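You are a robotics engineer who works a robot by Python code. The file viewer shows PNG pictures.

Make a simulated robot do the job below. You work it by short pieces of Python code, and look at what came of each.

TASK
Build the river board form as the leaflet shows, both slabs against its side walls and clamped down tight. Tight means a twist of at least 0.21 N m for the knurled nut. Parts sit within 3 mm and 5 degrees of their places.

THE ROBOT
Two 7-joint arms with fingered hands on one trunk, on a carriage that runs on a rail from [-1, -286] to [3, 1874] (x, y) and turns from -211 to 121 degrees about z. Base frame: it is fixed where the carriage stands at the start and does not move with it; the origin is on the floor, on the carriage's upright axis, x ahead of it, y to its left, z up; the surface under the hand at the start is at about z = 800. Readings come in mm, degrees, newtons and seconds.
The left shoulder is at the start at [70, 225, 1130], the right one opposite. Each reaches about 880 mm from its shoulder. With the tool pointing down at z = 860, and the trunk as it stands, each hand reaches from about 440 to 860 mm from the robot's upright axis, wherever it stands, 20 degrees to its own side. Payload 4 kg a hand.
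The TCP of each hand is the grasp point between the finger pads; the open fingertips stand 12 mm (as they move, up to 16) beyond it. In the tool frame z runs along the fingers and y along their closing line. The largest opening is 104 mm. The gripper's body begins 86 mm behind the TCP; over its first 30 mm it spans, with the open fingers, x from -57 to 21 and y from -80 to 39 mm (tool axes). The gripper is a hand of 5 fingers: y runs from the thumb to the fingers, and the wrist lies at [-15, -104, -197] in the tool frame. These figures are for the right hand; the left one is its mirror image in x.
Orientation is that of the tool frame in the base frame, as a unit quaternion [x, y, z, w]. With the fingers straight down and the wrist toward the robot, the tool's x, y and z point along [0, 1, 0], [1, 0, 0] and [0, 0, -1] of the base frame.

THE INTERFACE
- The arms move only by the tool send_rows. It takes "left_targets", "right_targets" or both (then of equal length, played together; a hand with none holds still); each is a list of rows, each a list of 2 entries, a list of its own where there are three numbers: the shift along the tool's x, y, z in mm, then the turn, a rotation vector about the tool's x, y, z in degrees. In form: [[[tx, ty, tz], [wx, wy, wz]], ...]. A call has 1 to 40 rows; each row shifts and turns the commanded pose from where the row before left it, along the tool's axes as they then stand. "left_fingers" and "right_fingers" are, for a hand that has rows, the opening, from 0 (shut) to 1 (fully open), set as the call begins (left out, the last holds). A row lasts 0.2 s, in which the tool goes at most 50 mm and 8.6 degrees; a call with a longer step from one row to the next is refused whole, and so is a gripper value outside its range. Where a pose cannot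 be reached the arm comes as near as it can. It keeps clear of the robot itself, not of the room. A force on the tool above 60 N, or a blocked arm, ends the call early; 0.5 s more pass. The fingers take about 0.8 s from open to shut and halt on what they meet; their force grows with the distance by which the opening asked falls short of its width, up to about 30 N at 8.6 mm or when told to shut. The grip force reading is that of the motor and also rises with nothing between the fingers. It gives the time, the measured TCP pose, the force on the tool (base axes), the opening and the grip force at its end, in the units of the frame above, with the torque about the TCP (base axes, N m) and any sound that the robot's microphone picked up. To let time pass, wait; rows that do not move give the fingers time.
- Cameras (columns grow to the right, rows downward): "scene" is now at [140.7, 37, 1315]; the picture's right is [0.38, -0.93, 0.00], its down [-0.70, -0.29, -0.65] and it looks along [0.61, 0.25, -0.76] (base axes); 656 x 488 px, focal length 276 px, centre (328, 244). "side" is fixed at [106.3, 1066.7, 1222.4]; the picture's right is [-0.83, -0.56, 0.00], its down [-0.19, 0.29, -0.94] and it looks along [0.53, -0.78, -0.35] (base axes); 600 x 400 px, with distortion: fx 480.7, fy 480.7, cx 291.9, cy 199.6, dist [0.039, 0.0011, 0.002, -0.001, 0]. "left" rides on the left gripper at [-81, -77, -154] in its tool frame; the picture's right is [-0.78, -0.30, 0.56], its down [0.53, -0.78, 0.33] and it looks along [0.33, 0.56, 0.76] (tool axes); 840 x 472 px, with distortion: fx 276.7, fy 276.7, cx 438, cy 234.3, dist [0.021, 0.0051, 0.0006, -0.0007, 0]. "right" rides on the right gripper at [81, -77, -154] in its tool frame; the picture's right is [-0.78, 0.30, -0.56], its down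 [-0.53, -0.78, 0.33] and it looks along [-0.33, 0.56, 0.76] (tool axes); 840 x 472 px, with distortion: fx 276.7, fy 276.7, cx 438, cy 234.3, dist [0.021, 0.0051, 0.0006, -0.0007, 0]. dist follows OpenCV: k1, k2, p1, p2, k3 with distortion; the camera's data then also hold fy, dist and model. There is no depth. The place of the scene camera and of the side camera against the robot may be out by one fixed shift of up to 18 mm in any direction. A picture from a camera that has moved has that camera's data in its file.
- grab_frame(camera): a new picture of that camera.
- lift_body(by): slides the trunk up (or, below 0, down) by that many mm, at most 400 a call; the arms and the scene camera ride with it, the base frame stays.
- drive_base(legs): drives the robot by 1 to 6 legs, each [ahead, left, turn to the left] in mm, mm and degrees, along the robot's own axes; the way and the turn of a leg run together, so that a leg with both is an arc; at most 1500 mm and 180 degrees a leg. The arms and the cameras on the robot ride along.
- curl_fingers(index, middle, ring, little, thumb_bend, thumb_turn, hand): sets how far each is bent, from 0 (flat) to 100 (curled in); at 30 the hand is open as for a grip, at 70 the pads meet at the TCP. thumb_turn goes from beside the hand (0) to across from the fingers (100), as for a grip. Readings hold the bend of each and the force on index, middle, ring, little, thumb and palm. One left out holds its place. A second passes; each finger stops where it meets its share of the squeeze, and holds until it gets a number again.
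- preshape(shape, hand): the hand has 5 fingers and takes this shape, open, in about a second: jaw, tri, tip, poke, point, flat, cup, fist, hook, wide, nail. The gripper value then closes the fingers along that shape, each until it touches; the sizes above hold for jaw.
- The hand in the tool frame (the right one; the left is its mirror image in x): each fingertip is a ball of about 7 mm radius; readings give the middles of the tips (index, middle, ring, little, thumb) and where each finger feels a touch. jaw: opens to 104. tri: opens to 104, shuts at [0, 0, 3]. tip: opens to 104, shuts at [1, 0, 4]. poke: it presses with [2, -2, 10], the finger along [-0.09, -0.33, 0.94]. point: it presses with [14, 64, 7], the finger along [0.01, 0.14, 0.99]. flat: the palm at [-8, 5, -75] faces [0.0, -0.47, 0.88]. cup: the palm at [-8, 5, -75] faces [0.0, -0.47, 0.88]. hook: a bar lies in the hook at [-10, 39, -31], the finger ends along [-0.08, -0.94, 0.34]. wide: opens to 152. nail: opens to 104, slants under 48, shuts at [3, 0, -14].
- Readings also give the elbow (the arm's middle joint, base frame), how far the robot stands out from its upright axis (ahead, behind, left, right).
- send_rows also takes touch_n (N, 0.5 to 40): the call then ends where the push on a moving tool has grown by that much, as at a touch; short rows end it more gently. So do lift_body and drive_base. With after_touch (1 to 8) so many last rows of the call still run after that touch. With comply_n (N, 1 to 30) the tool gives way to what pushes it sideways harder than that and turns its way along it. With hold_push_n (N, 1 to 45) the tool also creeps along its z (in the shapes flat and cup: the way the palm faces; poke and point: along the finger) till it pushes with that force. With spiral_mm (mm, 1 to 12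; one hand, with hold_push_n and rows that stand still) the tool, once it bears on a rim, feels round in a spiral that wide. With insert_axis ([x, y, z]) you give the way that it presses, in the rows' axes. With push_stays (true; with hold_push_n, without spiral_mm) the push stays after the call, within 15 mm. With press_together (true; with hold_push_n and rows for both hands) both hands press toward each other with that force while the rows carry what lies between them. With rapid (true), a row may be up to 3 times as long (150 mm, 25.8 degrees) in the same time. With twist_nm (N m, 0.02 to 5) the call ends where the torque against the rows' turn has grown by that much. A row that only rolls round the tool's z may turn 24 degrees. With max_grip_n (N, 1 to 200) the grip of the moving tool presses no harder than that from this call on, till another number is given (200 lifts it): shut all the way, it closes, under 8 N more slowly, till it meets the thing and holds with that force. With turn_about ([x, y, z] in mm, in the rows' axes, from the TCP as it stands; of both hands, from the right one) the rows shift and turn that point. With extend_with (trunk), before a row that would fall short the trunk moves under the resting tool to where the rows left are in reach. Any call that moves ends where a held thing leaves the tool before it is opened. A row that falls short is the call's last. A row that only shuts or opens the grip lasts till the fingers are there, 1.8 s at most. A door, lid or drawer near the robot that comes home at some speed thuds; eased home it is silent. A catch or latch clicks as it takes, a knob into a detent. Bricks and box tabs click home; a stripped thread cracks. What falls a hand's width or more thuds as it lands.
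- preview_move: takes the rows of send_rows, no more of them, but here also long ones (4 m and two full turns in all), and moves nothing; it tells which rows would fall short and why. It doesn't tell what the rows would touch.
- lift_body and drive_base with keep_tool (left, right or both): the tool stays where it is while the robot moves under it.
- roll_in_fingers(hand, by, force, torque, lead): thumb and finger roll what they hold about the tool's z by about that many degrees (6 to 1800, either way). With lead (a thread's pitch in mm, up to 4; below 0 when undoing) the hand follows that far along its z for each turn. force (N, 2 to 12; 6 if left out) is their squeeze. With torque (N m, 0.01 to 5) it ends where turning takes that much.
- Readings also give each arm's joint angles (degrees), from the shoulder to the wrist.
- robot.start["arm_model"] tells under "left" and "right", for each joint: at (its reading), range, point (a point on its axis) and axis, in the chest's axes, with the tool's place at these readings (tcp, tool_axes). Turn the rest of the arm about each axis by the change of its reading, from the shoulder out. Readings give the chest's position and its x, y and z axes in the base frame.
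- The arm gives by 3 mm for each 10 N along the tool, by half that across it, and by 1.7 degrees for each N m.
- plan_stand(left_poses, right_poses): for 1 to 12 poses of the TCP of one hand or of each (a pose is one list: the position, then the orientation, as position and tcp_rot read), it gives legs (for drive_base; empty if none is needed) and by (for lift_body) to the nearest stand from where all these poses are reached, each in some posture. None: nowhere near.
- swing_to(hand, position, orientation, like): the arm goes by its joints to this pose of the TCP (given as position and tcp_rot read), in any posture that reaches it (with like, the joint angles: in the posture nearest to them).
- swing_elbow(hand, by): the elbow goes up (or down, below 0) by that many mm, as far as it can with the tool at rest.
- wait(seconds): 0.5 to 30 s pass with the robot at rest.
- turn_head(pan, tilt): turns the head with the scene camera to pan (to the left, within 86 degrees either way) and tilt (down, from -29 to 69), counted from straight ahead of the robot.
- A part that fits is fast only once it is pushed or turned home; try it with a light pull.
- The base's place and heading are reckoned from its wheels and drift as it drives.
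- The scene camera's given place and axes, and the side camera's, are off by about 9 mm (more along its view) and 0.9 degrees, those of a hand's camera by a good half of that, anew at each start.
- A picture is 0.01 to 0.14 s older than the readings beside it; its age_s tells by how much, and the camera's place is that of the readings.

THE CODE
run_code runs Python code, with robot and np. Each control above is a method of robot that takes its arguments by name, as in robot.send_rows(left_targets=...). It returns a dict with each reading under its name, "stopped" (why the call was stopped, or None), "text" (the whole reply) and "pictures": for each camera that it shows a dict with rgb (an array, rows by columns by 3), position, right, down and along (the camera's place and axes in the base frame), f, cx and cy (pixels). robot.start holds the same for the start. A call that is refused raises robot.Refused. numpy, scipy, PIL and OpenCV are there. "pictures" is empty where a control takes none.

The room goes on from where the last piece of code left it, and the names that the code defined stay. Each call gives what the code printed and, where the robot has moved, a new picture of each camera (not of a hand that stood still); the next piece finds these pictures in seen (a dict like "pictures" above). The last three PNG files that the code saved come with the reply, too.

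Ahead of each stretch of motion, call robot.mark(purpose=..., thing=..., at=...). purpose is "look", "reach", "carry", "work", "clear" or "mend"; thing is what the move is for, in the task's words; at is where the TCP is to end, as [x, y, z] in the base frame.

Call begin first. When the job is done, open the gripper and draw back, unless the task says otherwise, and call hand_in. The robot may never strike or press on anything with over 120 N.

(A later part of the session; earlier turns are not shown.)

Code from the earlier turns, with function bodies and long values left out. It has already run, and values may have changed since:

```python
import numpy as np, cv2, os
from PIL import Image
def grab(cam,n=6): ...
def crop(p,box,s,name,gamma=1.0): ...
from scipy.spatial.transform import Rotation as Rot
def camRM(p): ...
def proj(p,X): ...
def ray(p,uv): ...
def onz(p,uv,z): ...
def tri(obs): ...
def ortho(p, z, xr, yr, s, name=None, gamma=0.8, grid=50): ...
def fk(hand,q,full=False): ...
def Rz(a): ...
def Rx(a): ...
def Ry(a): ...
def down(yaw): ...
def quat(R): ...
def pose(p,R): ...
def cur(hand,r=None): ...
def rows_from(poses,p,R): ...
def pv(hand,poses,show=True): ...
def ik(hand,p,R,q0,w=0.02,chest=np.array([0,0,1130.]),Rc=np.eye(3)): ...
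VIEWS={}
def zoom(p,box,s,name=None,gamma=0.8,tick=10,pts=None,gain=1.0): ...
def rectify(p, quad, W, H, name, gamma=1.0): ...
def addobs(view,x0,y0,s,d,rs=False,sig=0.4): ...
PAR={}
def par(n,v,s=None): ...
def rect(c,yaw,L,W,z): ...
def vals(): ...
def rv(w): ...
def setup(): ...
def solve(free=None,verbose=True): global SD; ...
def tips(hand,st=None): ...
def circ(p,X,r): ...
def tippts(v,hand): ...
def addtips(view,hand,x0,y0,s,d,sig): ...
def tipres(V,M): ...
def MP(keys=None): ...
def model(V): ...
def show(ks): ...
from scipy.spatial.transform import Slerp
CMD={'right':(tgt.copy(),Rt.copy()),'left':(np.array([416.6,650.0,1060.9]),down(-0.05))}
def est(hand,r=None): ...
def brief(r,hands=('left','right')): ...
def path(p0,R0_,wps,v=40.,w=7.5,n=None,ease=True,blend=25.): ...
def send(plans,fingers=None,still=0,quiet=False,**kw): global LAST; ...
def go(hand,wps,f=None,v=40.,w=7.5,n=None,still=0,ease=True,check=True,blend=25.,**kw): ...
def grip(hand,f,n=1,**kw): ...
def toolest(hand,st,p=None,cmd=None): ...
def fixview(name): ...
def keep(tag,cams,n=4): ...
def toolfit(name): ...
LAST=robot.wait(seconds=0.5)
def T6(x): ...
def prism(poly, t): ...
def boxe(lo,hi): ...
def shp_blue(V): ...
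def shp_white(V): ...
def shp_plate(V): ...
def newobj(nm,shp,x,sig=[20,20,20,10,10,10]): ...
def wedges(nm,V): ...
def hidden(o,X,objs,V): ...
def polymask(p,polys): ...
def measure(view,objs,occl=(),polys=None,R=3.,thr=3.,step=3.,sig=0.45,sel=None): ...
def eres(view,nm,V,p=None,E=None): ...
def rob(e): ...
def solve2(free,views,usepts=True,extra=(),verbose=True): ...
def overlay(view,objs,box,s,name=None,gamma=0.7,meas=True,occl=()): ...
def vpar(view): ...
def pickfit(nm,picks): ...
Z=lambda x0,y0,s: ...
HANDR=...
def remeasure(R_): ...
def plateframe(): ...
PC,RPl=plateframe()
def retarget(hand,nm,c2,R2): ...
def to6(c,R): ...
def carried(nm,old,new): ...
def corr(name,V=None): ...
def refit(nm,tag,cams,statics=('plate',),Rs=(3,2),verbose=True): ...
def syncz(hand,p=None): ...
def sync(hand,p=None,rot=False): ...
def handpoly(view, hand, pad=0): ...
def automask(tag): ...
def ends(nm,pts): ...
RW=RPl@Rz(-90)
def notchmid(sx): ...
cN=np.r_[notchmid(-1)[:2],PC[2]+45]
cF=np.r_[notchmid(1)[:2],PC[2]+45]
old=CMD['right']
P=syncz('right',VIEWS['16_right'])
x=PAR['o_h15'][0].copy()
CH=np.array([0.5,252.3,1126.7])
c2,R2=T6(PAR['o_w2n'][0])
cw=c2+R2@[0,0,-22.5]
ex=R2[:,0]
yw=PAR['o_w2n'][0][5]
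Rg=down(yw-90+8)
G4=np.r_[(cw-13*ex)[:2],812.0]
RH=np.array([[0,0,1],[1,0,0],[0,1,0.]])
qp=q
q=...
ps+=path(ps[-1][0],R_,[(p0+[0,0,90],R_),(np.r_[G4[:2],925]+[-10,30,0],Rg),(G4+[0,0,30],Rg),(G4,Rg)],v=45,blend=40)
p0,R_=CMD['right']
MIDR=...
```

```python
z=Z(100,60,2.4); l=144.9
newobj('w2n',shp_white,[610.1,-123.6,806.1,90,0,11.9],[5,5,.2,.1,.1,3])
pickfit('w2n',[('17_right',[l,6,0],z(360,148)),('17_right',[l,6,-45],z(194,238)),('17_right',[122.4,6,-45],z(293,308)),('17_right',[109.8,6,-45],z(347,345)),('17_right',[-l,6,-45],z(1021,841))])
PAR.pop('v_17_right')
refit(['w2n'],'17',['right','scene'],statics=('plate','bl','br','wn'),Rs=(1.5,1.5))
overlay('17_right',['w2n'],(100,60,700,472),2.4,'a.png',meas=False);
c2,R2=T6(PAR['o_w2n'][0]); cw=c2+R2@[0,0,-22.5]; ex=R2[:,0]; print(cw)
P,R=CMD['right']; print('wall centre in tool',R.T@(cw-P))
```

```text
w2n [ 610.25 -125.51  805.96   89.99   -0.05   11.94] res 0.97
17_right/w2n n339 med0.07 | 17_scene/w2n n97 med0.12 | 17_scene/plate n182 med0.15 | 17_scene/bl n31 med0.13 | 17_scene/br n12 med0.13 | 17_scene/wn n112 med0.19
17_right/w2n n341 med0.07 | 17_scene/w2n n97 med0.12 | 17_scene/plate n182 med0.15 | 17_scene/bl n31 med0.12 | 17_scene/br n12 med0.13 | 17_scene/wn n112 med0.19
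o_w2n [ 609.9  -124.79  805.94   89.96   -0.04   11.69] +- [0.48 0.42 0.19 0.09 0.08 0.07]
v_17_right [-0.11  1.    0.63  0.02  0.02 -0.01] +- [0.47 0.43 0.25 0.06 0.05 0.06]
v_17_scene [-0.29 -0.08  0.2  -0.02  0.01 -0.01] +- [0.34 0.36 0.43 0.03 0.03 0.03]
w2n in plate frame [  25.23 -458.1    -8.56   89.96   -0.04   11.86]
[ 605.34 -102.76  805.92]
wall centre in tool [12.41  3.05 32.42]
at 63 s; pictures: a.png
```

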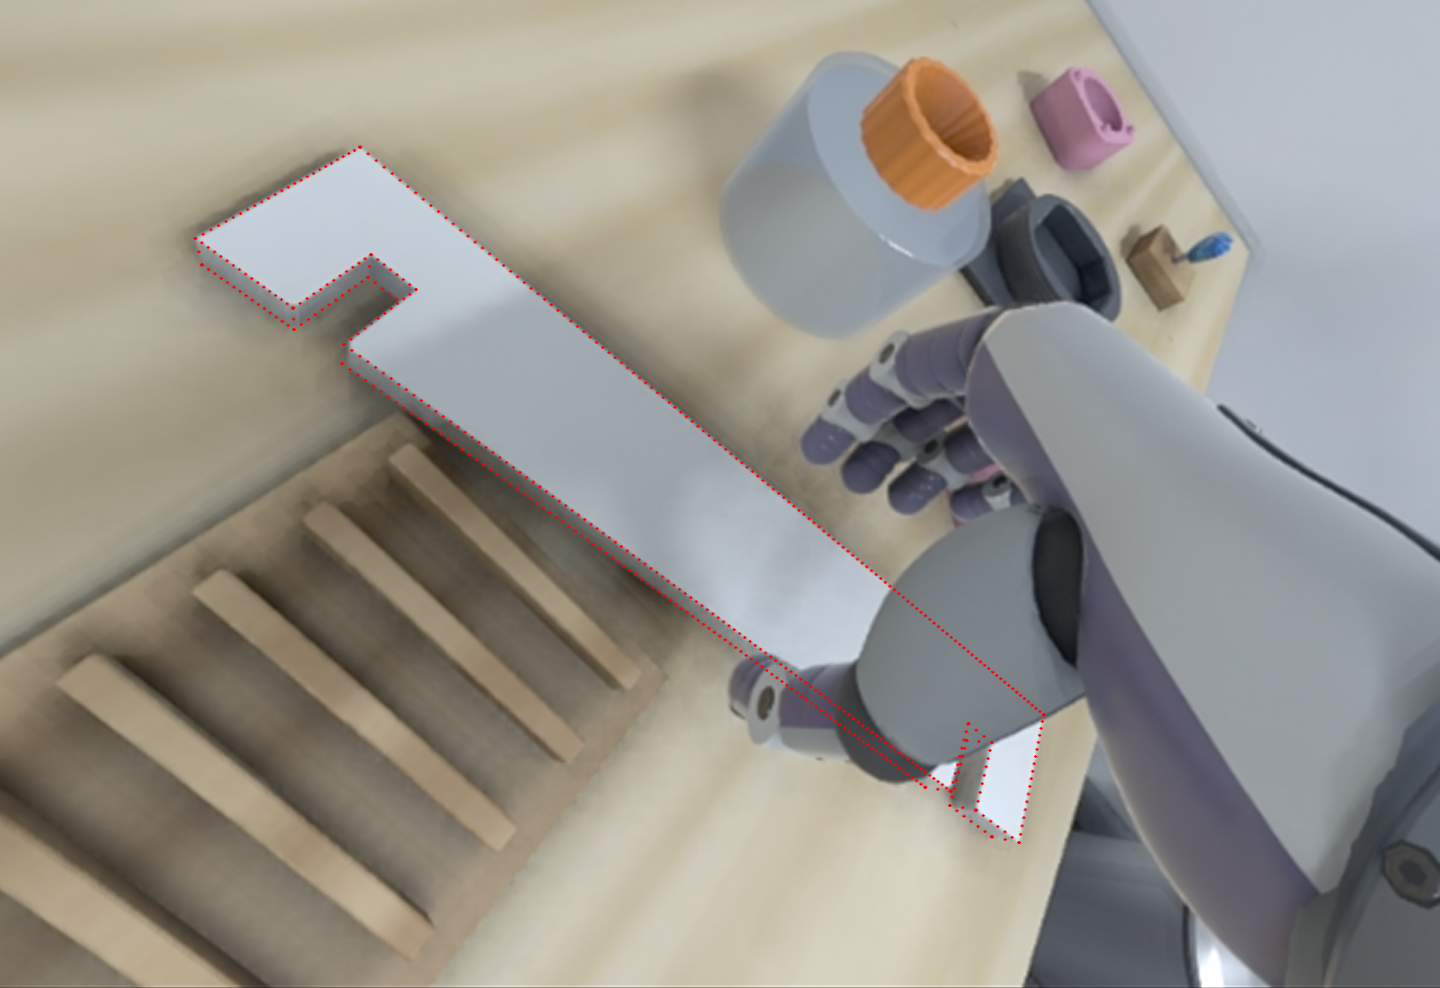

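```python
P,R=CMD['right']; G4=P+2*R[:,1]; G4[2]=811
ps=[(np.r_[G4[:2],z],R) for z in(833,828,823,818,815,813,811.5,810,808.5)]
send({'right':ps},touch_n=3)
P=syncz('right'); print(P)
send({'right':[(CMD['right'][0]+[0,0,0.6],R)]},{'right':0.0},still=6); print(LAST['right_fingertips'])
```

```text
t 65.4 stopped: stopped in row 9 (right hand): the force on the tool changed by as much as was asked; the commanded pose now lies on the row's line, as far along as the tool got | chest [1.4, 253.2, 1127.4]
right pos [ 593.2 -104.9  810.9] fk [ 593.81 -104.64  811.89] cmd [ 593.32 -105.99  808.5 ] rot err [ 0.07  0.25 -0.1 ] 
   F [-0.5, -0.1, -0.3] T [-0.01, -0.01, 0.01] w 56.5 grip 0.1 ff [0.1, 0.2, 0.0, 0.1, 0.0, 0.1] q [79.5, 48.6, -95.0, 91.4, 49.4, -93.8, 116.7]
   right joints allow a turn about the tool's z of : [80.0, -240.0]
   stopped in row 9 (right hand) : the force on the tool changed by as much as was asked; the commanded pose now lies on the row's line, as far along as the tool got
[ 593.17 -105.1   811.37]
t 67.3 stopped: None | chest [1.4, 253.2, 1127.5]
right pos [ 593.4 -105.1  811.1] fk [ 593.82 -105.36  811.91] cmd [ 593.32 -105.99  811.97] rot err [ 0.09  0.13 -0.1 ] 
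   F [0.0, -1.1, 0.9] T [0.04, -0.04, 0.03] w 34.0 grip 30.6 ff [17.3, 8.5, 4.5, 0.0, 29.6, 0.1] q [79.5, 48.7, -95.0, 91.4, 49.4, -93.7, 116.7]
   left_mean force : [-0.26, 0.0, 0.16]
   right_mean force : [0.13, 0.06, 0.62]
   right_touch : [[7.0, 24.4, 4.4], [-10.8, 21.1, 3.5], [-27.6, 18.9, 0.1], None, [0.7, -22.3, 3.0]]
   right joints allow a turn about the tool's z of : [80.0, -240.0]
[[6.4, 28.0, 3.6], [-10.4, 25.8, 3.4], [-28.1, 23.1, -0.5], [-41.4, 21.9, -12.5], [1.2, -27.0, 3.6]]
at 67 s; pictures: scene, right, side
```

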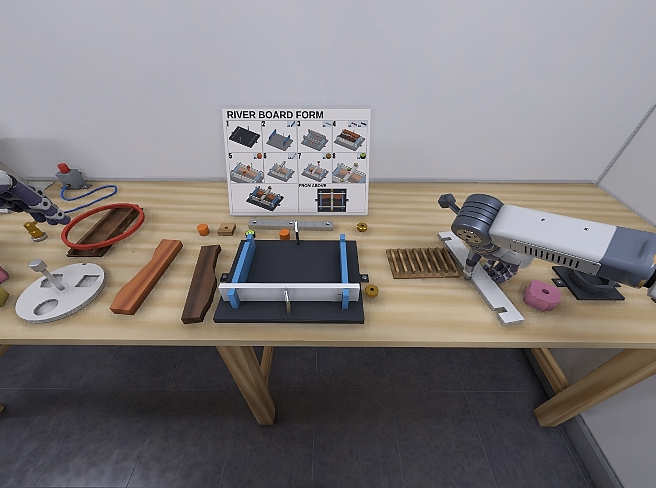

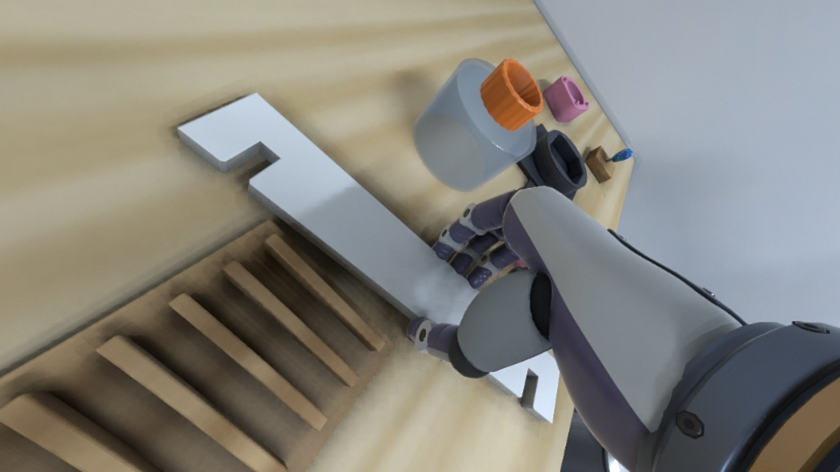

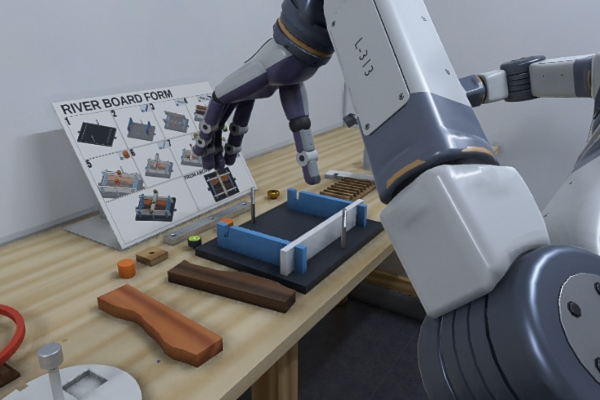

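```python
keep('18',['right','scene']); automask('18'); VIEWS['18_right']['polys']=[MIDR]
newobj('h18',shp_white,PAR['o_w2n'][0],[5,5,.5,.5,.3,3])
refit('h18','18',['right','scene'],statics=('plate','bl','br','wn'),Rs=(2.5,1.5))
cH=np.array([640,300,1055.]); RHw=Rz(90)
old=CMD['right']; T=retarget('right','h18',cH,RHw); print(T)
p0,R_=CMD['right']
Rmid=Slerp([0,1],Rot.from_matrix([R_,T[1]]))(0.42).as_matrix()
pr=[(p0+[0,0,z],R_) for z in(3,10,24)]
pr+=path(pr[-1][0],R_,[(p0+[0,5,75],R_),(np.array([605,30,985.]),Rmid),T],v=36,w=7,blend=35)
RL=down(-12); GL=cH+[0,32,-20]
pl_=[CMD['left']]*6+path(*CMD['left'],[(np.array([560,480,1125.]),down(-7)),(GL+[0,0,62],RL)],v=30,n=len(pr)-6,blend=60)
print(len(pr),len(pl_))
r=robot.preview_move(right_targets=rows_from(pr,*CMD['right']),left_targets=rows_from(pl_,*CMD['left'])); print(r['text'])
for p,R in pr[3::3]: print(p.round(0),'wrist',(p+R@[-15,-104,-197]).round(0),'cam',(p+R@[81,-77,-154]).round(0))
if 'every row is in reach' in r['text']:
    robot.mark(purpose='carry',thing='flat side wall',at=T[0].tolist())
    send({'right':pr,'left':pl_},{'left':36/104})
    newobj('h19',shp_white,carried('h18',old,CMD['right']))
    keep('19',['right','left','scene','side'])
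```

```text
18_right/h18 n237 med0.40 | 18_scene/h18 n71 med0.26 | 18_scene/plate n182 med0.14 | 18_scene/bl n31 med0.09 | 18_scene/br n12 med0.16 | 18_scene/wn n112 med0.17
o_h18 [ 610.58 -124.46  805.45   89.93   -0.11   11.18] +- [0.49 0.45 0.37 0.32 0.12 0.09]
v_18_right [ 0.21  0.35  0.59  0.   -0.02 -0.02] +- [0.47 0.45 0.38 0.06 0.06 0.06]
v_18_scene [-0.08 -0.13 -0.08 -0.01  0.02 -0.01] +- [0.34 0.36 0.44 0.03 0.03 0.03]
h18 in plate frame [  25.9  -457.77   -9.05   89.93   -0.11   11.35]
(array([ 633.43,  286.66, 1033.55]), array([[ 0.  ,  0.  ,  1.  ],
       [ 0.99,  0.15, -0.  ],
       [-0.15,  0.99, -0.  ]]))
23 23
every row is in reach
left fingertips at the last pose, as now bent (base frame): [[696.0, 315.0, 1094.0], [701.0, 331.0, 1093.0], [705.0, 347.0, 1097.0], [705.0, 363.0, 1116.0], [583.0, 345.0, 1095.0]]
right fingertips at the last pose, as now bent (base frame): [[638.0, 297.0, 1060.0], [638.0, 280.0, 1061.0], [634.0, 263.0, 1061.0], [622.0, 249.0, 1063.0], [637.0, 284.0, 1007.0]]
[ 593. -104.  853.] wrist [ 544.  -12. 1050.] cam [ 643.   -4. 1007.]
[597. -65. 914.] wrist [ 506.   43. 1088.] cam [ 610.   58. 1059.]
[601. -10. 955.] wrist [ 456.  103. 1081.] cam [ 560.  135. 1072.]
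[607.  51. 989.] wrist [ 420.  151. 1057.] cam [ 516.  201. 1062.]
[ 616.  129. 1004.] wrist [ 404.  198. 1010.] cam [ 487.  267. 1025.]
[ 625.  206. 1018.] wrist [409. 231. 966.] cam [473. 317. 984.]
[ 632.  278. 1032.] wrist [432. 254. 936.] cam [478. 352. 949.]
t 72.5 stopped: None | chest [1.3, 252.0, 1125.4]
right pos [ 633.9  287.6 1033.6] fk [ 634.37  286.4  1033.94] cmd [ 633.43  286.66 1033.55] rot err [-0.11  0.02 -0.24] 
   F [0.1, -0.3, -1.1] T [-0.03, 0.0, 0.0] w 32.8 grip 30.2 ff [15.1, 7.9, 3.7, 0.0, 28.4, 0.1] q [82.3, 12.8, -114.5, 95.8, -47.8, -97.7, 104.5]
left pos [ 639.6  332.1 1096.5] fk [ 640.44  331.91 1096.26] cmd [ 640.  332. 1097.] rot err [0.19 0.31 0.07] 
   F [-0.2, 0.2, 0.2] T [-0.01, 0.0, -0.02] w 35.0 grip 0.1 ff [0.1, 0.0, 0.0, 0.1, 0.1, 0.0] q [87.9, 22.8, -56.5, 85.4, 57.9, -95.6, 39.3]
   right_touch : [[6.8, 23.6, 4.1], [-10.1, 21.2, 4.3], [-25.4, 17.8, 0.2], None, [0.4, -22.8, 4.4]]
   left joints allow a turn about the tool's z of : [100.0, -110.0]
   right joints allow a turn about the tool's z of : [120.0, -150.0]
at 72 s; pictures: scene, right, left, side
```

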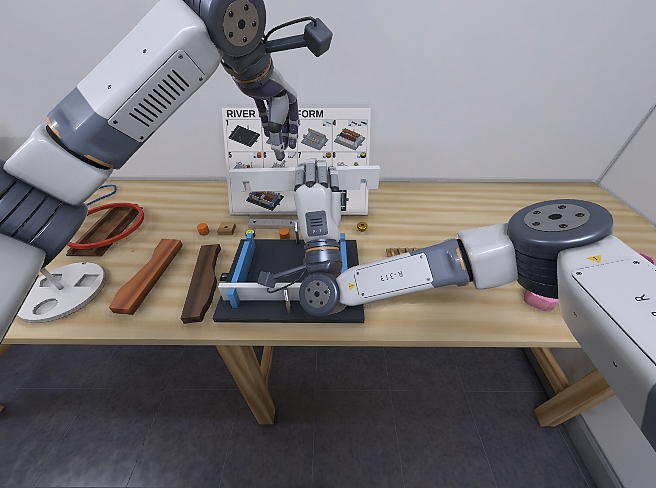

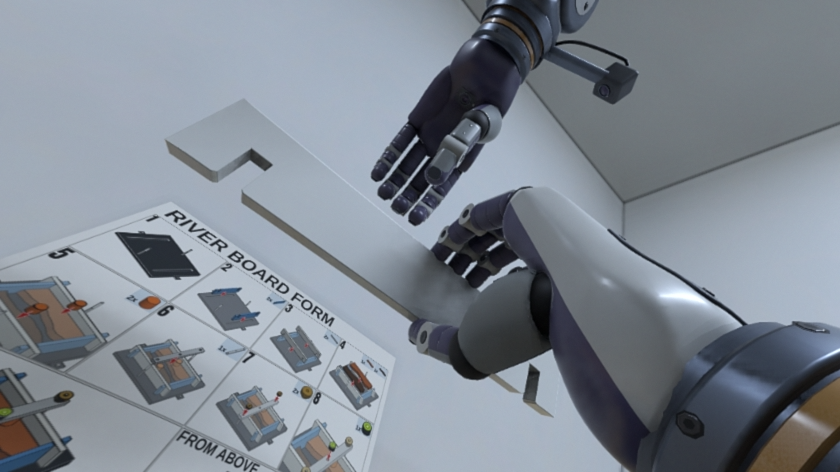

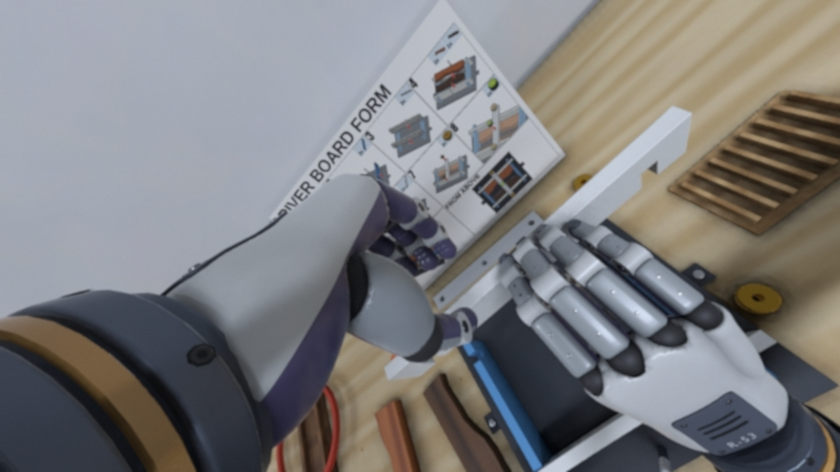

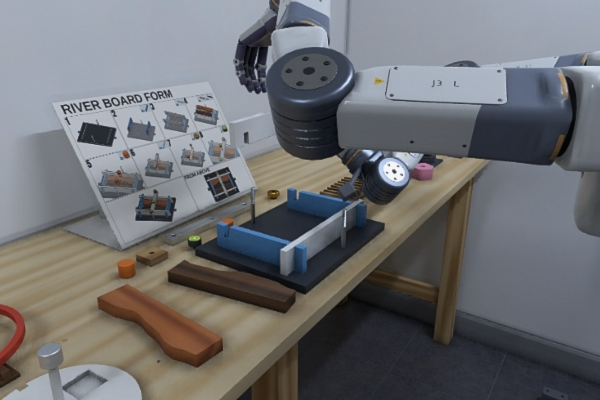

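```python
automask('19'); VIEWS['19_right']['polys']=[MIDR]+handpoly('19_right','left')[:5]
MIDL=[(480,335),(478,312),(455,305),(435,305),(415,280),(445,265),(460,245),(435,215),(385,175),(335,170),(0,170),(0,472),(280,472),(345,335),(410,365),(440,355)]
VIEWS['19_left']['polys']=[MIDL,[(495,255),(545,220),(590,215),(725,290),(840,400),(840,472),(690,472),(580,390)]]
VIEWS['19_scene']['polys']=[[(293,155),(335,155),(345,190),(345,320),(293,320)],[(250,80),(305,80),(305,162),(270,162)],[(180,0),(260,0),(260,100),(0,330),(0,160)],[(255,265),(340,265),(470,230),(656,190),(656,488),(500,300),(300,320)]]
refit('h19','19',['right','left','scene'],statics=('plate','bl','br','wn'),Rs=(3,2,1.5))
a=overlay('19_right',['h19'],(150,80,600,440),2,meas=False); b=overlay('19_left',['h19'],(350,80,750,440),2,meas=False)
Image.fromarray(np.hstack([a,b])).save('a.png')
zoom(VIEWS['19_right'],(0,190,260,472),5,'b.png',0.9)
c,R=T6(PAR['o_h19'][0])
print('right tips',tips('right')-c); print('left tips',tips('left')-c)
```

```text
19_right/h19 n368 med0.20 | 19_left/h19 n230 med0.15 | 19_left/plate n132 med0.20 | 19_left/bl n87 med0.30 | 19_left/wn n81 med0.23 | 19_scene/h19 n100 med0.23 | 19_scene/plate n137 med0.21 | 19_scene/bl n32 med0.10 | 19_scene/br n5 med0.08 | 19_scene/wn n37 med0.46
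o_h19 [ 640.9   300.59 1055.01   -0.25    1.79   89.55] +- [0.22 0.25 0.28 0.15 0.06 0.05]
v_19_right [-0.45  0.62 -1.32  0.01 -0.01 -0.01] +- [0.25 0.3  0.3  0.06 0.06 0.05]
v_19_left [ 0.32  0.68 -0.22  0.04  0.05 -0.02] +- [0.33 0.36 0.23 0.04 0.05 0.04]
v_19_scene [ 0.1  -0.18  0.07 -0.01  0.   -0.02] +- [0.36 0.36 0.44 0.03 0.03 0.03]
h19 in plate frame [ 54.99 -32.64 240.51  -0.25   1.79  89.72]
right tips [[ -3.2   -2.73   3.71]
 [ -3.5  -19.82   4.44]
 [ -7.   -36.52   6.23]
 [-19.69 -50.46   6.61]
 [ -4.37 -16.77 -49.57]]
left tips [[ 21.96  20.27  38.03]
 [ 25.67  37.37  37.97]
 [ 29.44  52.21  41.4 ]
 [ 35.22  68.13  52.92]
 [-27.    37.15  39.35]]
at 72 s; pictures: a.png, b.png
```

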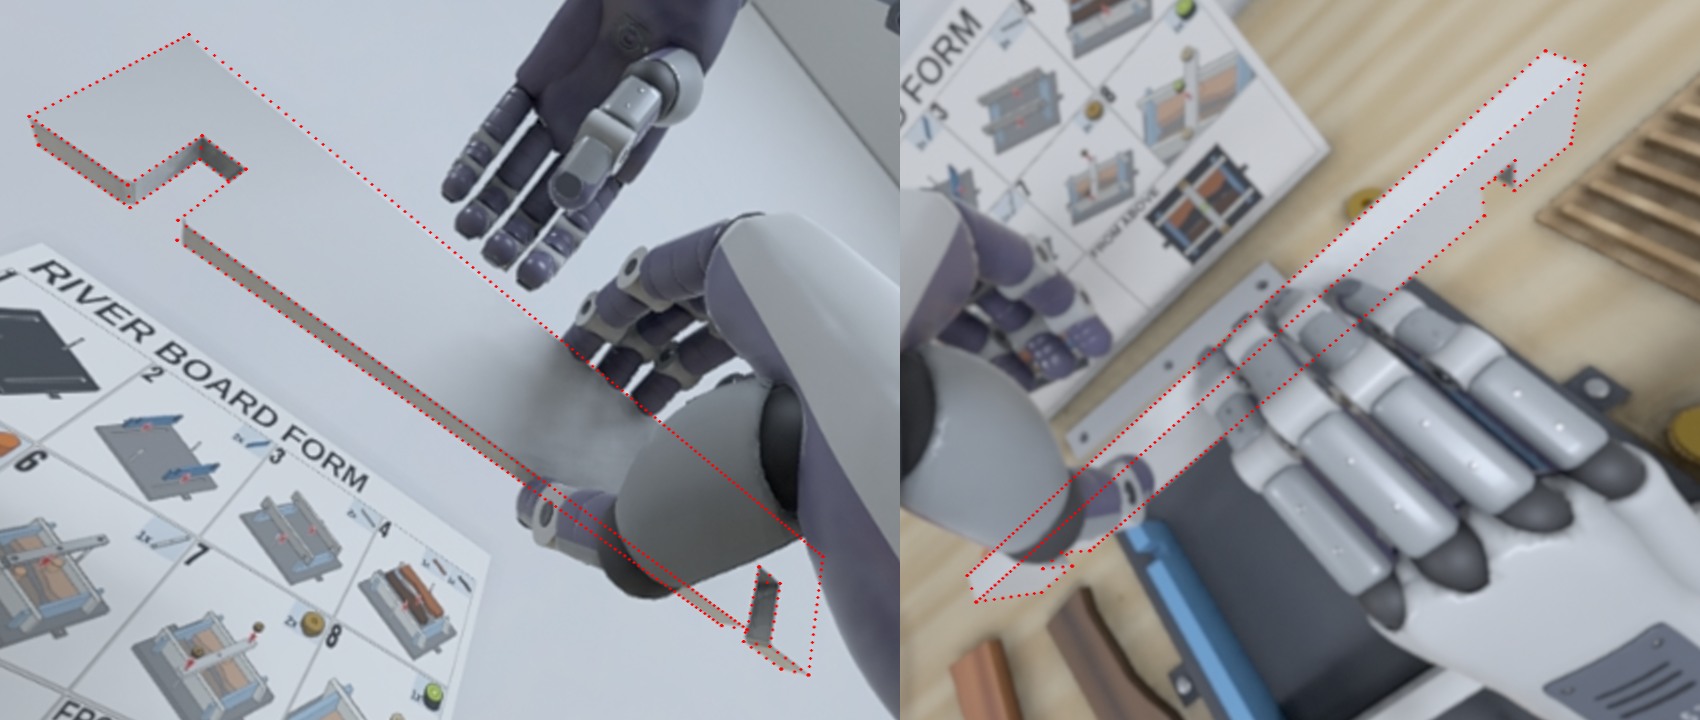

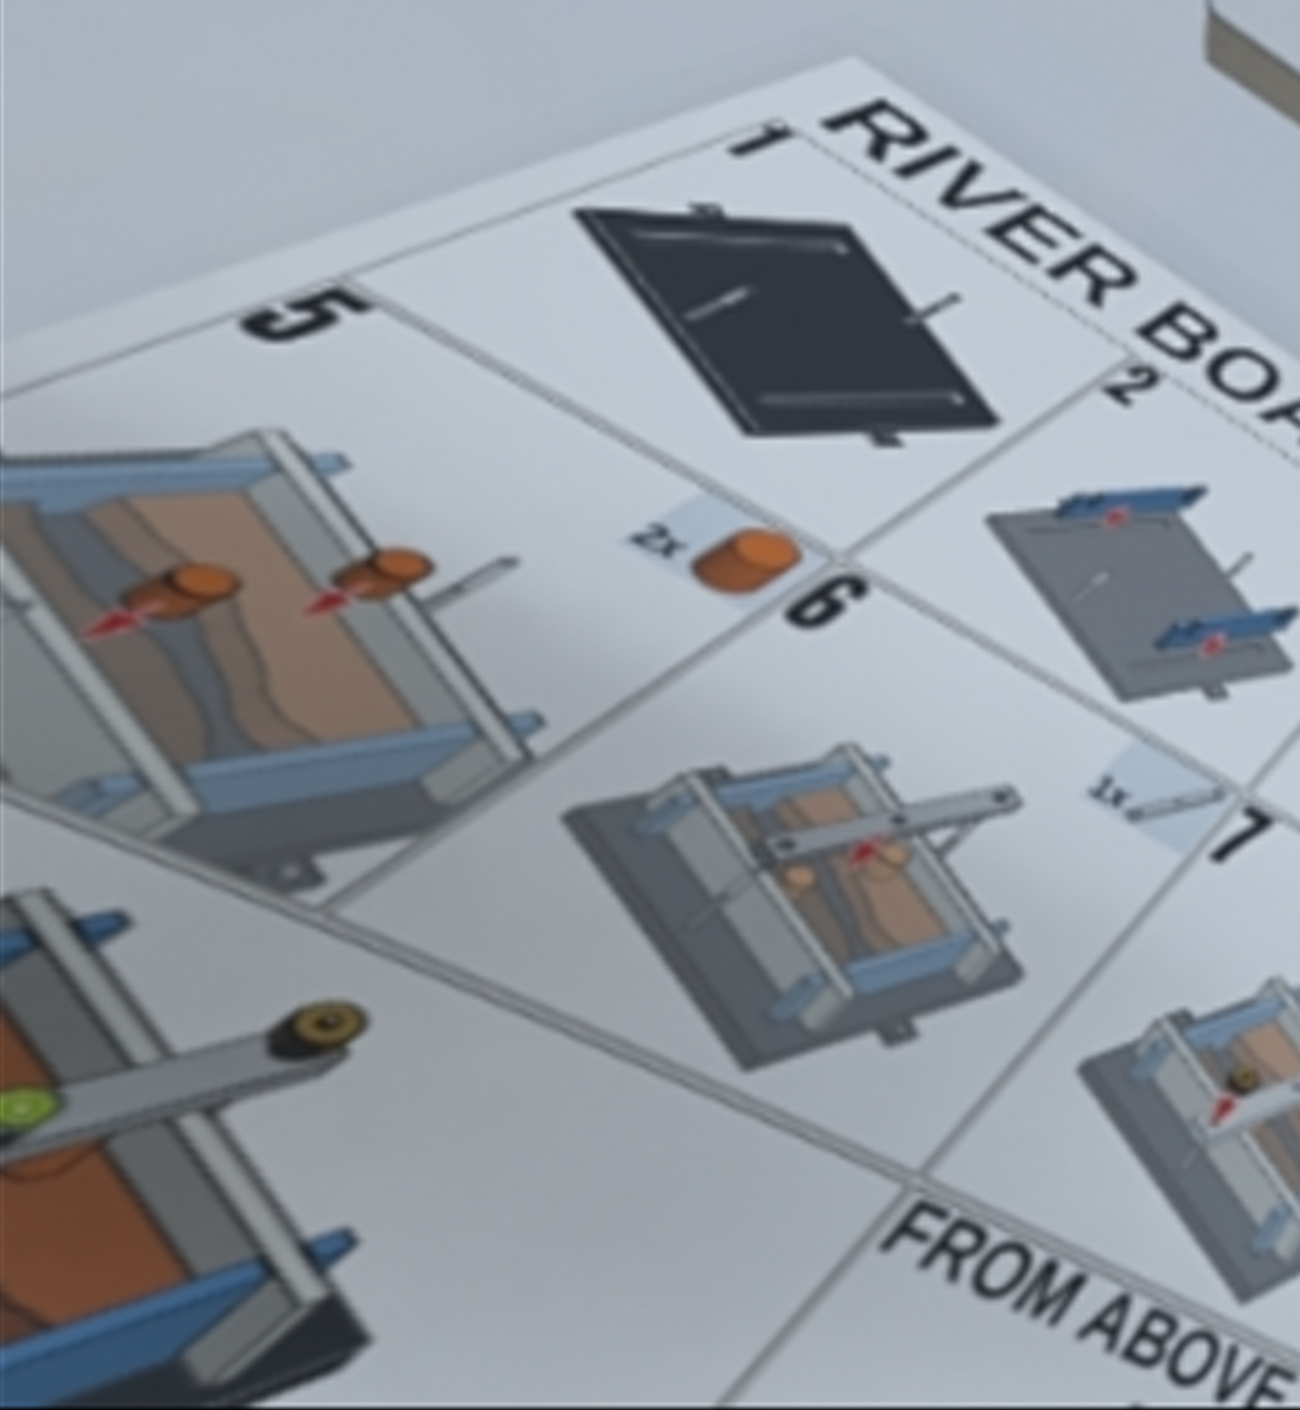

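```python
c,R=T6(PAR['o_h19'][0]); GL=c+R@[32,0,-20]; RL=down(-12)
P,_=toolfit('19_left'); print(P,CMD['left'][0])
robot.mark(purpose='reach',thing='flat side wall',at=GL.tolist())
go('left',[(GL+[0,0,32],RL)],n=3,quiet=True)
go('left',[(GL,RL)],v=8,touch_n=4)
if LAST['stopped'] is None:
    send({'left':[CMD['left']]},{'left':0.0},still=7); brief(LAST,['right'])
```

```text
[ 640.2   332.84 1095.98] [ 640.  332. 1097.]
t 75.4 stopped: None | chest [1.1, 252.2, 1125.5]
left pos [ 641.5  331.7 1033.7] fk [ 642.01  331.48 1033.2 ] cmd [ 641.23  331.95 1034.02] rot err [0.27 0.22 0.07] 
   F [0.4, 0.7, 0.0] T [0.0, 0.0, 0.0] w 35.0 grip 0.1 ff [0.0, 0.0, 0.1, 0.0, 0.0, 0.0] q [80.9, 24.8, -58.2, 89.6, 53.9, -91.1, 41.2]
   right_touch : [[5.8, 24.2, 3.5], [-9.5, 19.7, 3.6], [-26.6, 17.0, -0.3], None, [1.4, -21.9, 3.6]]
   left joints allow a turn about the tool's z of : [110.0, -120.0]
t 78.0 stopped: None | chest [1.1, 252.2, 1125.5]
left pos [ 641.5  332.  1033.9] fk [ 642.08  331.81 1033.49] cmd [ 641.23  331.95 1034.02] rot err [ 0.11  0.23 -0.02] 
   F [-0.3, 2.0, 0.1] T [-0.09, -0.01, -0.03] w 2.9 grip 30.6 ff [16.8, 7.8, 3.7, 0.1, 28.3, 0.1] q [80.9, 24.9, -58.2, 89.7, 53.9, -91.0, 41.2]
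   left_mean force : [0.37, 0.42, 0.08]
   left_touch : [[-8.2, 5.7, 4.3], [9.2, 1.9, 3.7], [26.4, -1.5, 0.3], None, [-0.3, -8.1, 3.2]]
   right_mean force : [-0.16, -0.18, -1.47]
   right_touch : [[6.3, 23.3, 4.1], [-11.3, 20.5, 3.6], [-27.0, 18.3, 0.1], None, [-1.0, -22.4, 3.2]]
   left joints allow a turn about the tool's z of : [110.0, -120.0]
t 78.0 stopped: None | chest [1.1, 252.2, 1125.5]
right pos [ 633.8  287.2 1033.2] fk [ 634.61  285.71 1034.12] cmd [ 633.43  286.66 1033.55] rot err [ 0.06  0.09 -0.07] 
   F [-1.1, -1.8, -0.6] T [0.03, 0.02, 0.05] w 33.0 grip 30.6 ff [16.3, 9.1, 4.6, 0.0, 30.7, 0.0] q [82.3, 12.9, -114.5, 95.8, -47.8, -97.7, 104.7]
   left_mean force : [0.37, 0.42, 0.08]
   left_touch : [[-8.2, 5.7, 4.3], [9.2, 1.9, 3.7], [26.4, -1.5, 0.3], None, [-0.3, -8.1, 3.2]]
   right_mean force : [-0.16, -0.18, -1.47]
   right_touch : [[6.3, 23.3, 4.1], [-11.3, 20.5, 3.6], [-27.0, 18.3, 0.1], None, [-1.0, -22.4, 3.2]]
   left joints allow a turn about the tool's z of : [110.0, -120.0]
at 78 s; pictures: scene, left, side
```

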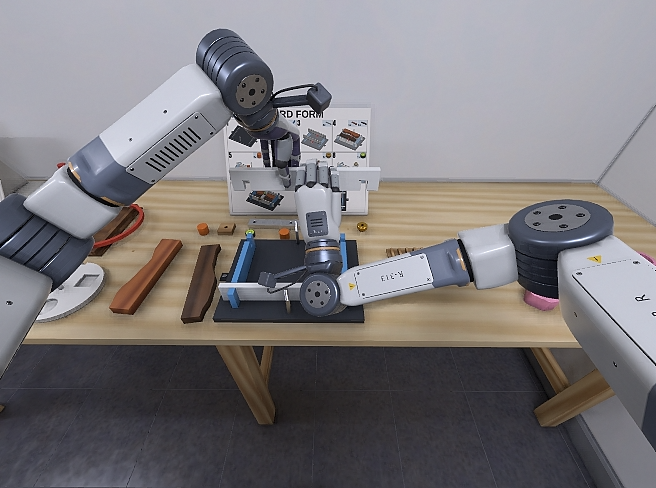

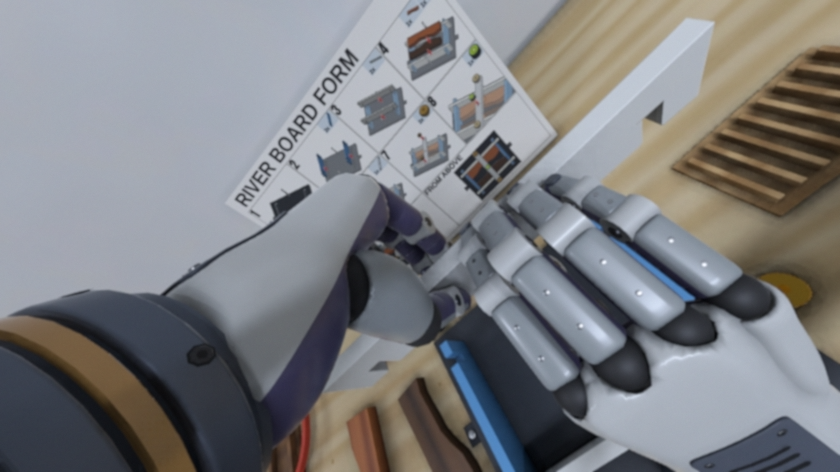

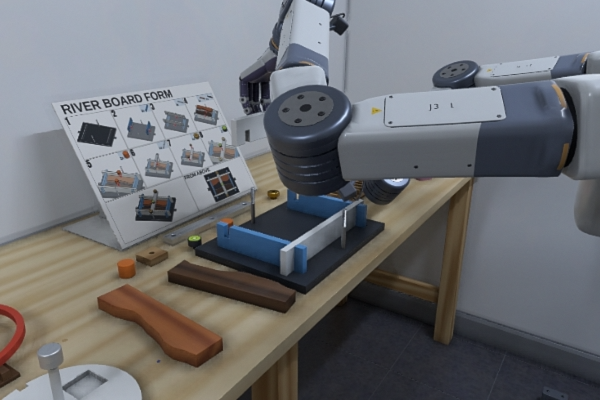

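```python
newobj('h20',shp_white,PAR['o_h19'][0]+[0,0,0,0,-0.5,0])
RF=RPl@Rz(90.1); oldL=CMD['left']; TL=retarget('left','h20',cF+[0,0,54],RF)
p0,R_=CMD['right']; PARK=(np.array([545,70,1000.]),down(45))
pr=[(p0,R_)]*2+[(p0+[-d,-0.15*d,0],R_) for d in(6,20,42)]
Rm=Slerp([0,1],Rot.from_matrix([R_,PARK[1]]))(0.35).as_matrix()
pr+=path(pr[-1][0],R_,[(np.array([565,190,1035.]),Rm),PARK],v=40,w=8,blend=40)
pl_=[CMD['left']]*9+path(*CMD['left'],[(np.r_[TL[0][:2],965],TL[1]),TL],v=25,n=len(pr)-9,blend=40)
def spheres(hand,p,R):
    sx=1 if hand=='right' else -1
    L=[([0,0,0],30),([-20*sx,20,-40],42),([0,-42,-45],16),([-15*sx,0,-100],50),([-15*sx,-55,-135],45),([-15*sx,-104,-197],58),([81*sx,-77,-165],28)]
    return np.array([p+R@np.array(a,float) for a,_ in L]),np.array([r for _,r in L])
def gap(pr,pl_):
    out=[]
    for a,b in zip(pr,pl_):
        A,ra=spheres('right',*a); B,rb=spheres('left',*b); out.append((np.linalg.norm(A[:,None]-B[None],axis=2)-ra[:,None]-rb[None]).min())
    return np.array(out).round(0)
print(len(pr),gap(pr,pl_))
r=robot.preview_move(right_targets=rows_from(pr,*CMD['right']),left_targets=rows_from(pl_,*CMD['left'])); print(r['text'][:300])
if 'every row is in reach' in r['text']:
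    robot.mark(purpose='carry',thing='second side wall',at=(TL[0]-[0,0,54]).tolist())
    send({'right':pr,'left':pl_},{'right':62/104})
    newobj('h20',shp_white,carried('h20',oldL,CMD['left']))
    keep('20',['right','left','scene','side']); automask('20')
    SHUTL=[(472,310),(465,288),(440,285),(420,272),(450,250),(440,225),(410,195),(385,175),(335,170),(0,170),(0,472),(280,472),(345,335),(415,350),(445,330)]
    VIEWS['20_left']['polys']=[SHUTL]; VIEWS['20_right']['polys']=[MIDR]+handpoly('20_right','left')[:7]
    refit('h20','20',['left','right','scene','side'],statics=('plate','bl','br','wn'),Rs=(4,3,2))
    ends('h20',[[-116,0,-45],[116,0,-45]])
    overlay('20_left',['h20','bl','br','wn','plate'],(280,0,760,472),2.6,'a.png',meas=False);
```

```text
19 [-14. -14. -12.  -4.  12.  21.  41.  62.  77.  82.  86.  94. 105. 115. 126. 136. 147. 155. 159.]
every row is in reach
left fingertips at the last pose, as now bent (base frame): [[666.0, 357.0, 889.0], [667.0, 374.0, 889.0], [666.0, 393.0, 894.0], [670.0, 406.0, 906.0], [646.0, 367.0, 890.0]]
right fingertips at the last pose, as now bent (base frame): [[561.0, 93.0, 996.0], [571.0, 80.0, 996.
t 83.2 stopped: None | chest [1.6, 253.4, 1127.3]
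right pos [ 545.7   71.3 1000.4] fk [546.35  70.94 999.6 ] cmd [ 545.   70. 1000.] rot err [-0.06  0.15 -0.18] 
   F [-0.6, 0.6, 0.4] T [0.04, 0.01, 0.0] w 62.4 grip 0.1 ff [0.0, 0.0, 0.0, 0.1, 0.0, 0.1] q [124.4, 53.5, -122.0, 108.2, 105.5, -44.3, 4.1]
left pos [658.1 365.2 893.5] fk [658.61 367.09 892.51] cmd [657.05 365.37 893.22] rot err [ 0.2  -0.08  0.18] 
   F [-0.5, 0.0, 0.1] T [0.03, 0.0, -0.02] w 2.9 grip 29.9 ff [16.2, 9.8, 3.3, 0.0, 29.1, 0.0] q [66.8, 29.8, -62.1, 89.7, 44.8, -77.4, 39.8]
   left_touch : [[-5.0, 6.1, 4.3], [9.3, 1.9, 3.6], [26.8, -1.4, -0.9], None, [0.6, -7.6, 2.8]]
   left joints allow a turn about the tool's z of : [110.0, -120.0]
   right joints allow a turn about the tool's z of : [180.0, -170.0]
20_left/h20 n419 med0.21 | 20_left/plate n297 med0.64 | 20_left/bl n99 med0.26 | 20_left/br n213 med0.36 | 20_left/wn n72 med0.32 | 20_right/h20 n125 med0.14 | 20_right/plate n191 med0.25 | 20_right/bl n78 med0.31 | 20_right/br n82 med0.17 | 20_right/wn n191 med0.13 | 20_scene/h20 n71 med0.21 | 20_scene/plate n153 med0.17 | 20_scene/bl n31 med0.11 | 20_scene/br n12 med0.16 | 20_scene/wn n112 med0.14 | 20_side/h20 n27 med0.25
o_h20 [657.3  331.74 911.78  -0.24  -3.63  91.81] +- [0.14 0.24 0.18 0.12 0.1  0.07]
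v_20_left [-0.39  0.38  0.34  0.05  0.14  0.02] +- [0.18 0.16 0.08 0.03 0.04 0.04]
v_20_right [-0.54 -0.19  0.18  0.03  0.02 -0.02] +- [0.29 0.23 0.3  0.04 0.05 0.03]
v_20_scene [ 0.02 -0.09 -0.   -0.01 -0.    0.  ] +- [0.35 0.35 0.45 0.03 0.03 0.03]
h20 in plate frame [71.29 -1.43 97.28 -0.24 -3.63 91.98]
[  75.37 -114.28   45.03]
[ 67.39 117.12  59.72]
at 83 s; pictures: scene, right, left, side, a.png
```

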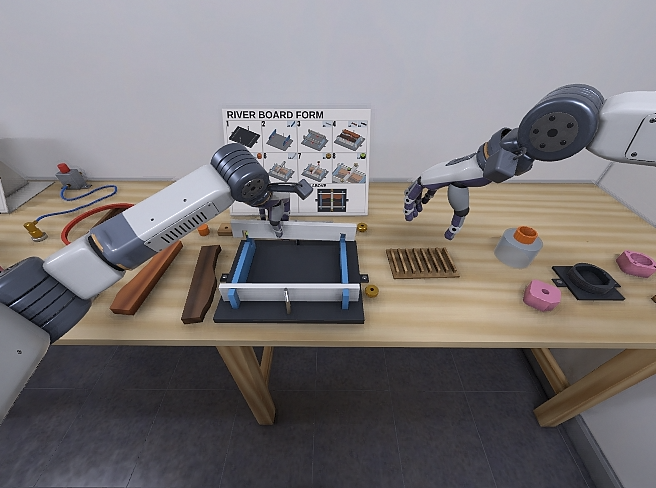

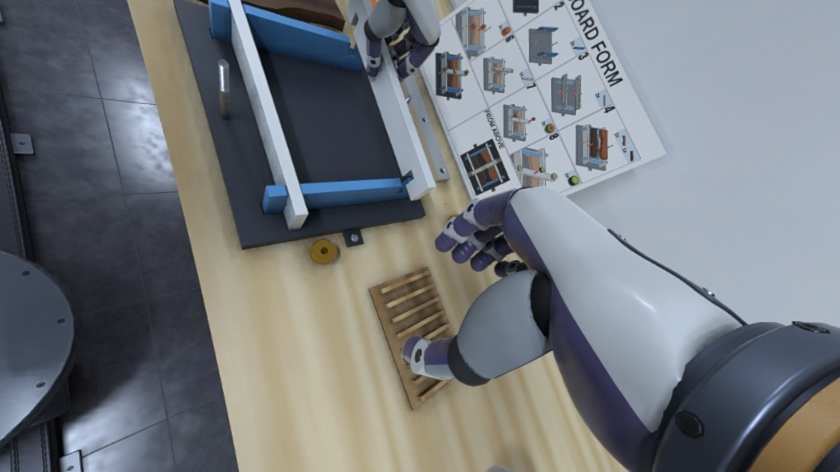

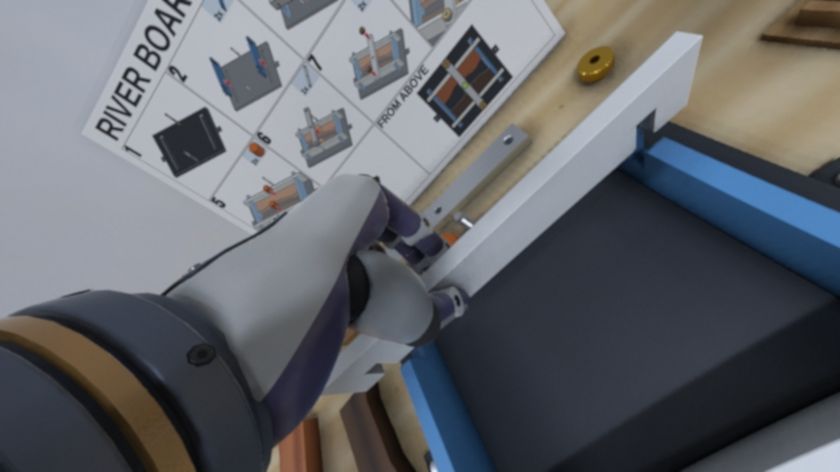

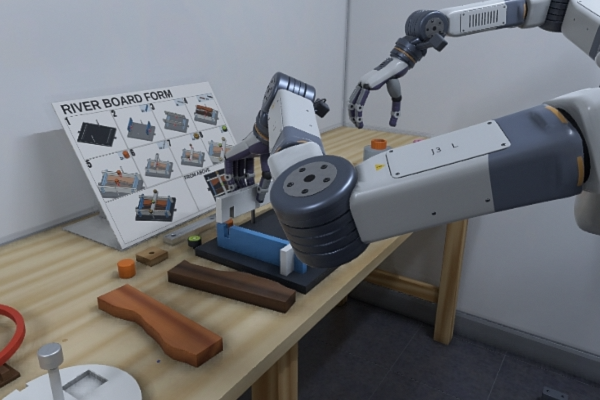

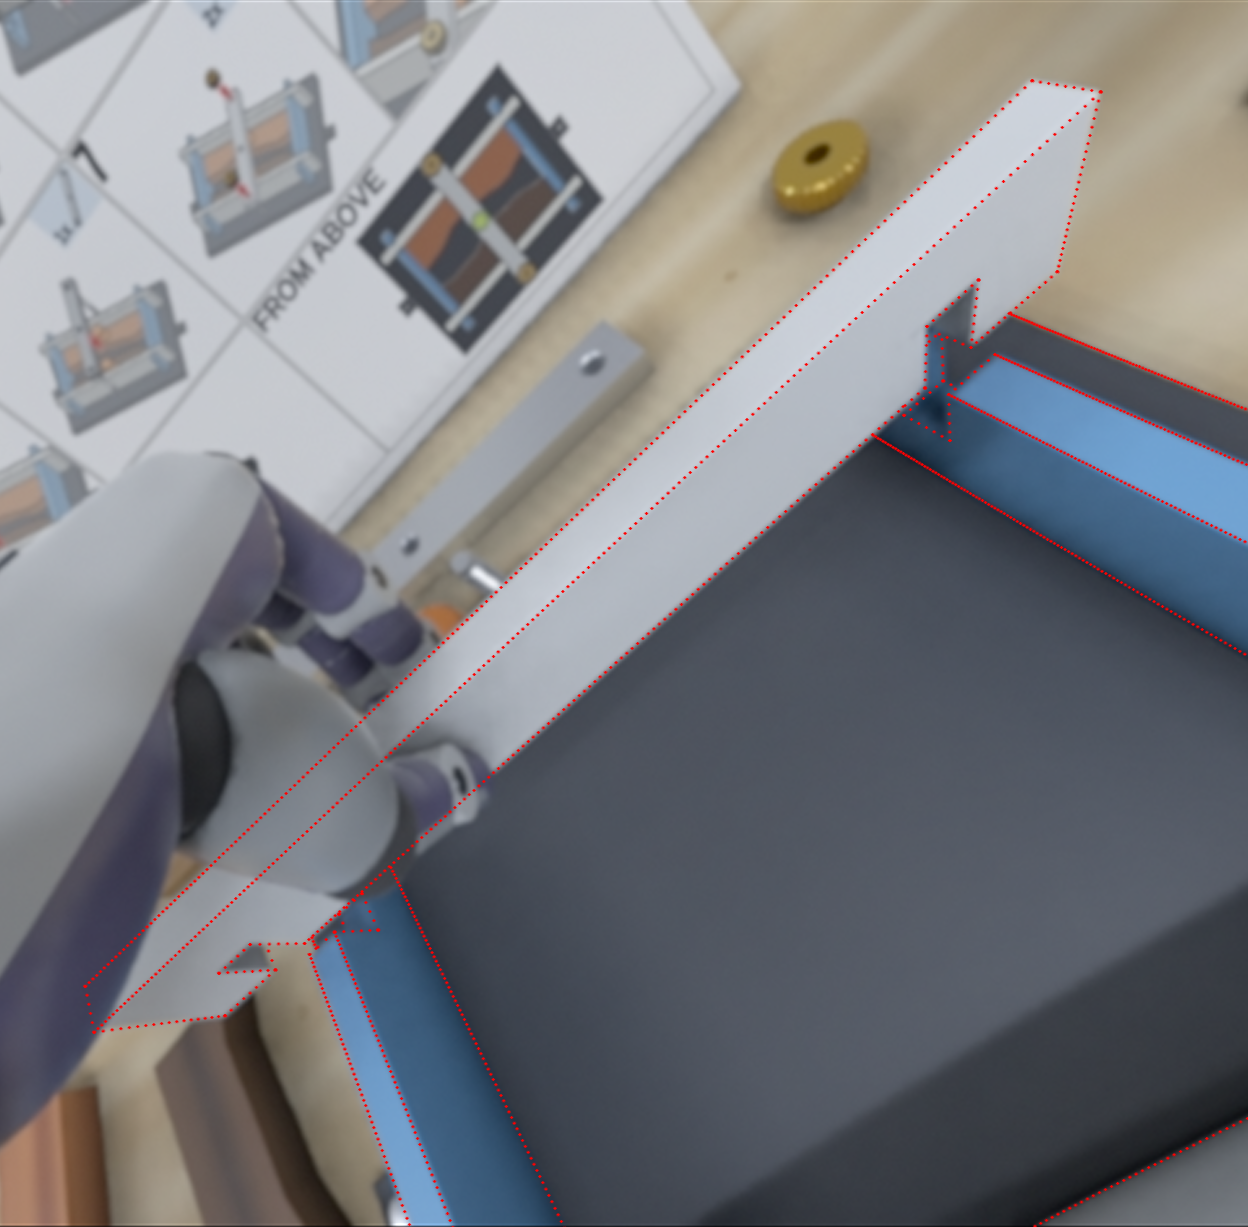

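```python
old=CMD['left']; T=retarget('left','h20',cF+[0,0,49.5],RF@Ry(0.3))
go('left',[T],n=3)
newobj('h21',shp_white,carried('h20',old,CMD['left'])+[0,0,-0.5,0,-1.0,0])
def look(tag,cams,lp=None,rp=None):
    keep(tag,cams); automask(tag)
    if 'left' in cams: VIEWS[tag+'_left']['polys']=[lp if lp is not None else SHUTL]+[q for q in handpoly(tag+'_left','right')[:7] if np.abs(q).max()<3000]
    if 'right' in cams: VIEWS[tag+'_right']['polys']=[rp if rp is not None else MIDR]+[q for q in handpoly(tag+'_right','left')[:7] if np.abs(q).max()<3000]
look('21',['left','right','scene','side'])
refit('h21','21',['left','right','scene','side'],statics=('plate','bl','br','wn'),Rs=(4,3,2))
ends('h21',[[-116,0,-45],[116,0,-45]]); print('notches',RPl.T@(cF-PC))
overlay('21_left',['h21','bl','br','wn','plate'],(280,0,760,472),2.6,'a.png',meas=False);
```

```text
t 84.1 stopped: None | chest [1.4, 252.1, 1129.2]
left pos [657.8 366.4 887.3] fk [658.89 365.88 888.19] cmd [657.78 365.81 888.17] rot err [ 0.06 -0.14  0.11] 
   F [0.5, -0.4, -0.1] T [0.06, 0.0, 0.0] w 2.9 grip 30.1 ff [16.0, 9.7, 3.4, 0.0, 29.0, 0.0] q [65.3, 31.7, -61.2, 89.7, 48.0, -72.5, 38.1]
   left_touch : [[-6.5, 6.0, 5.0], [9.6, 2.4, 3.8], [24.8, -2.0, -1.7], None, [-0.1, -9.1, 2.3]]
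   left joints allow a turn about the tool's z of : [110.0, -130.0]
21_left/h21 n414 med0.19 | 21_left/plate n299 med0.61 | 21_left/bl n100 med0.22 | 21_left/br n207 med0.38 | 21_left/wn n81 med0.27 | 21_right/h21 n121 med0.14 | 21_right/plate n193 med0.26 | 21_right/bl n76 med0.26 | 21_right/br n82 med0.16 | 21_right/wn n193 med0.14 | 21_scene/h21 n93 med0.16 | 21_scene/plate n154 med0.16 | 21_scene/bl n31 med0.09 | 21_scene/br n12 med0.17 | 21_scene/wn n112 med0.14 | 21_side/h21 n28 med0.31
o_h21 [656.72 332.93 909.15  -0.09  -0.47  89.89] +- [0.14 0.23 0.17 0.12 0.1  0.07]
v_21_left [-0.23  0.16 -0.08  0.    0.15 -0.05] +- [0.17 0.17 0.07 0.04 0.04 0.04]
v_21_right [-0.47 -0.07 -0.13  0.    0.02 -0.05] +- [0.29 0.23 0.3  0.04 0.05 0.03]
v_21_scene [ 0.21 -0.04 -0.05  0.02 -0.   -0.04] +- [0.35 0.36 0.45 0.03 0.03 0.03]
h21 in plate frame [70.71 -0.24 94.65 -0.09 -0.47 90.05]
[  70.88 -115.87   48.69]
[ 70.67 116.12  50.61]
notches [71.    0.37 45.  ]
at 84 s; pictures: scene, left, side, a.png
```

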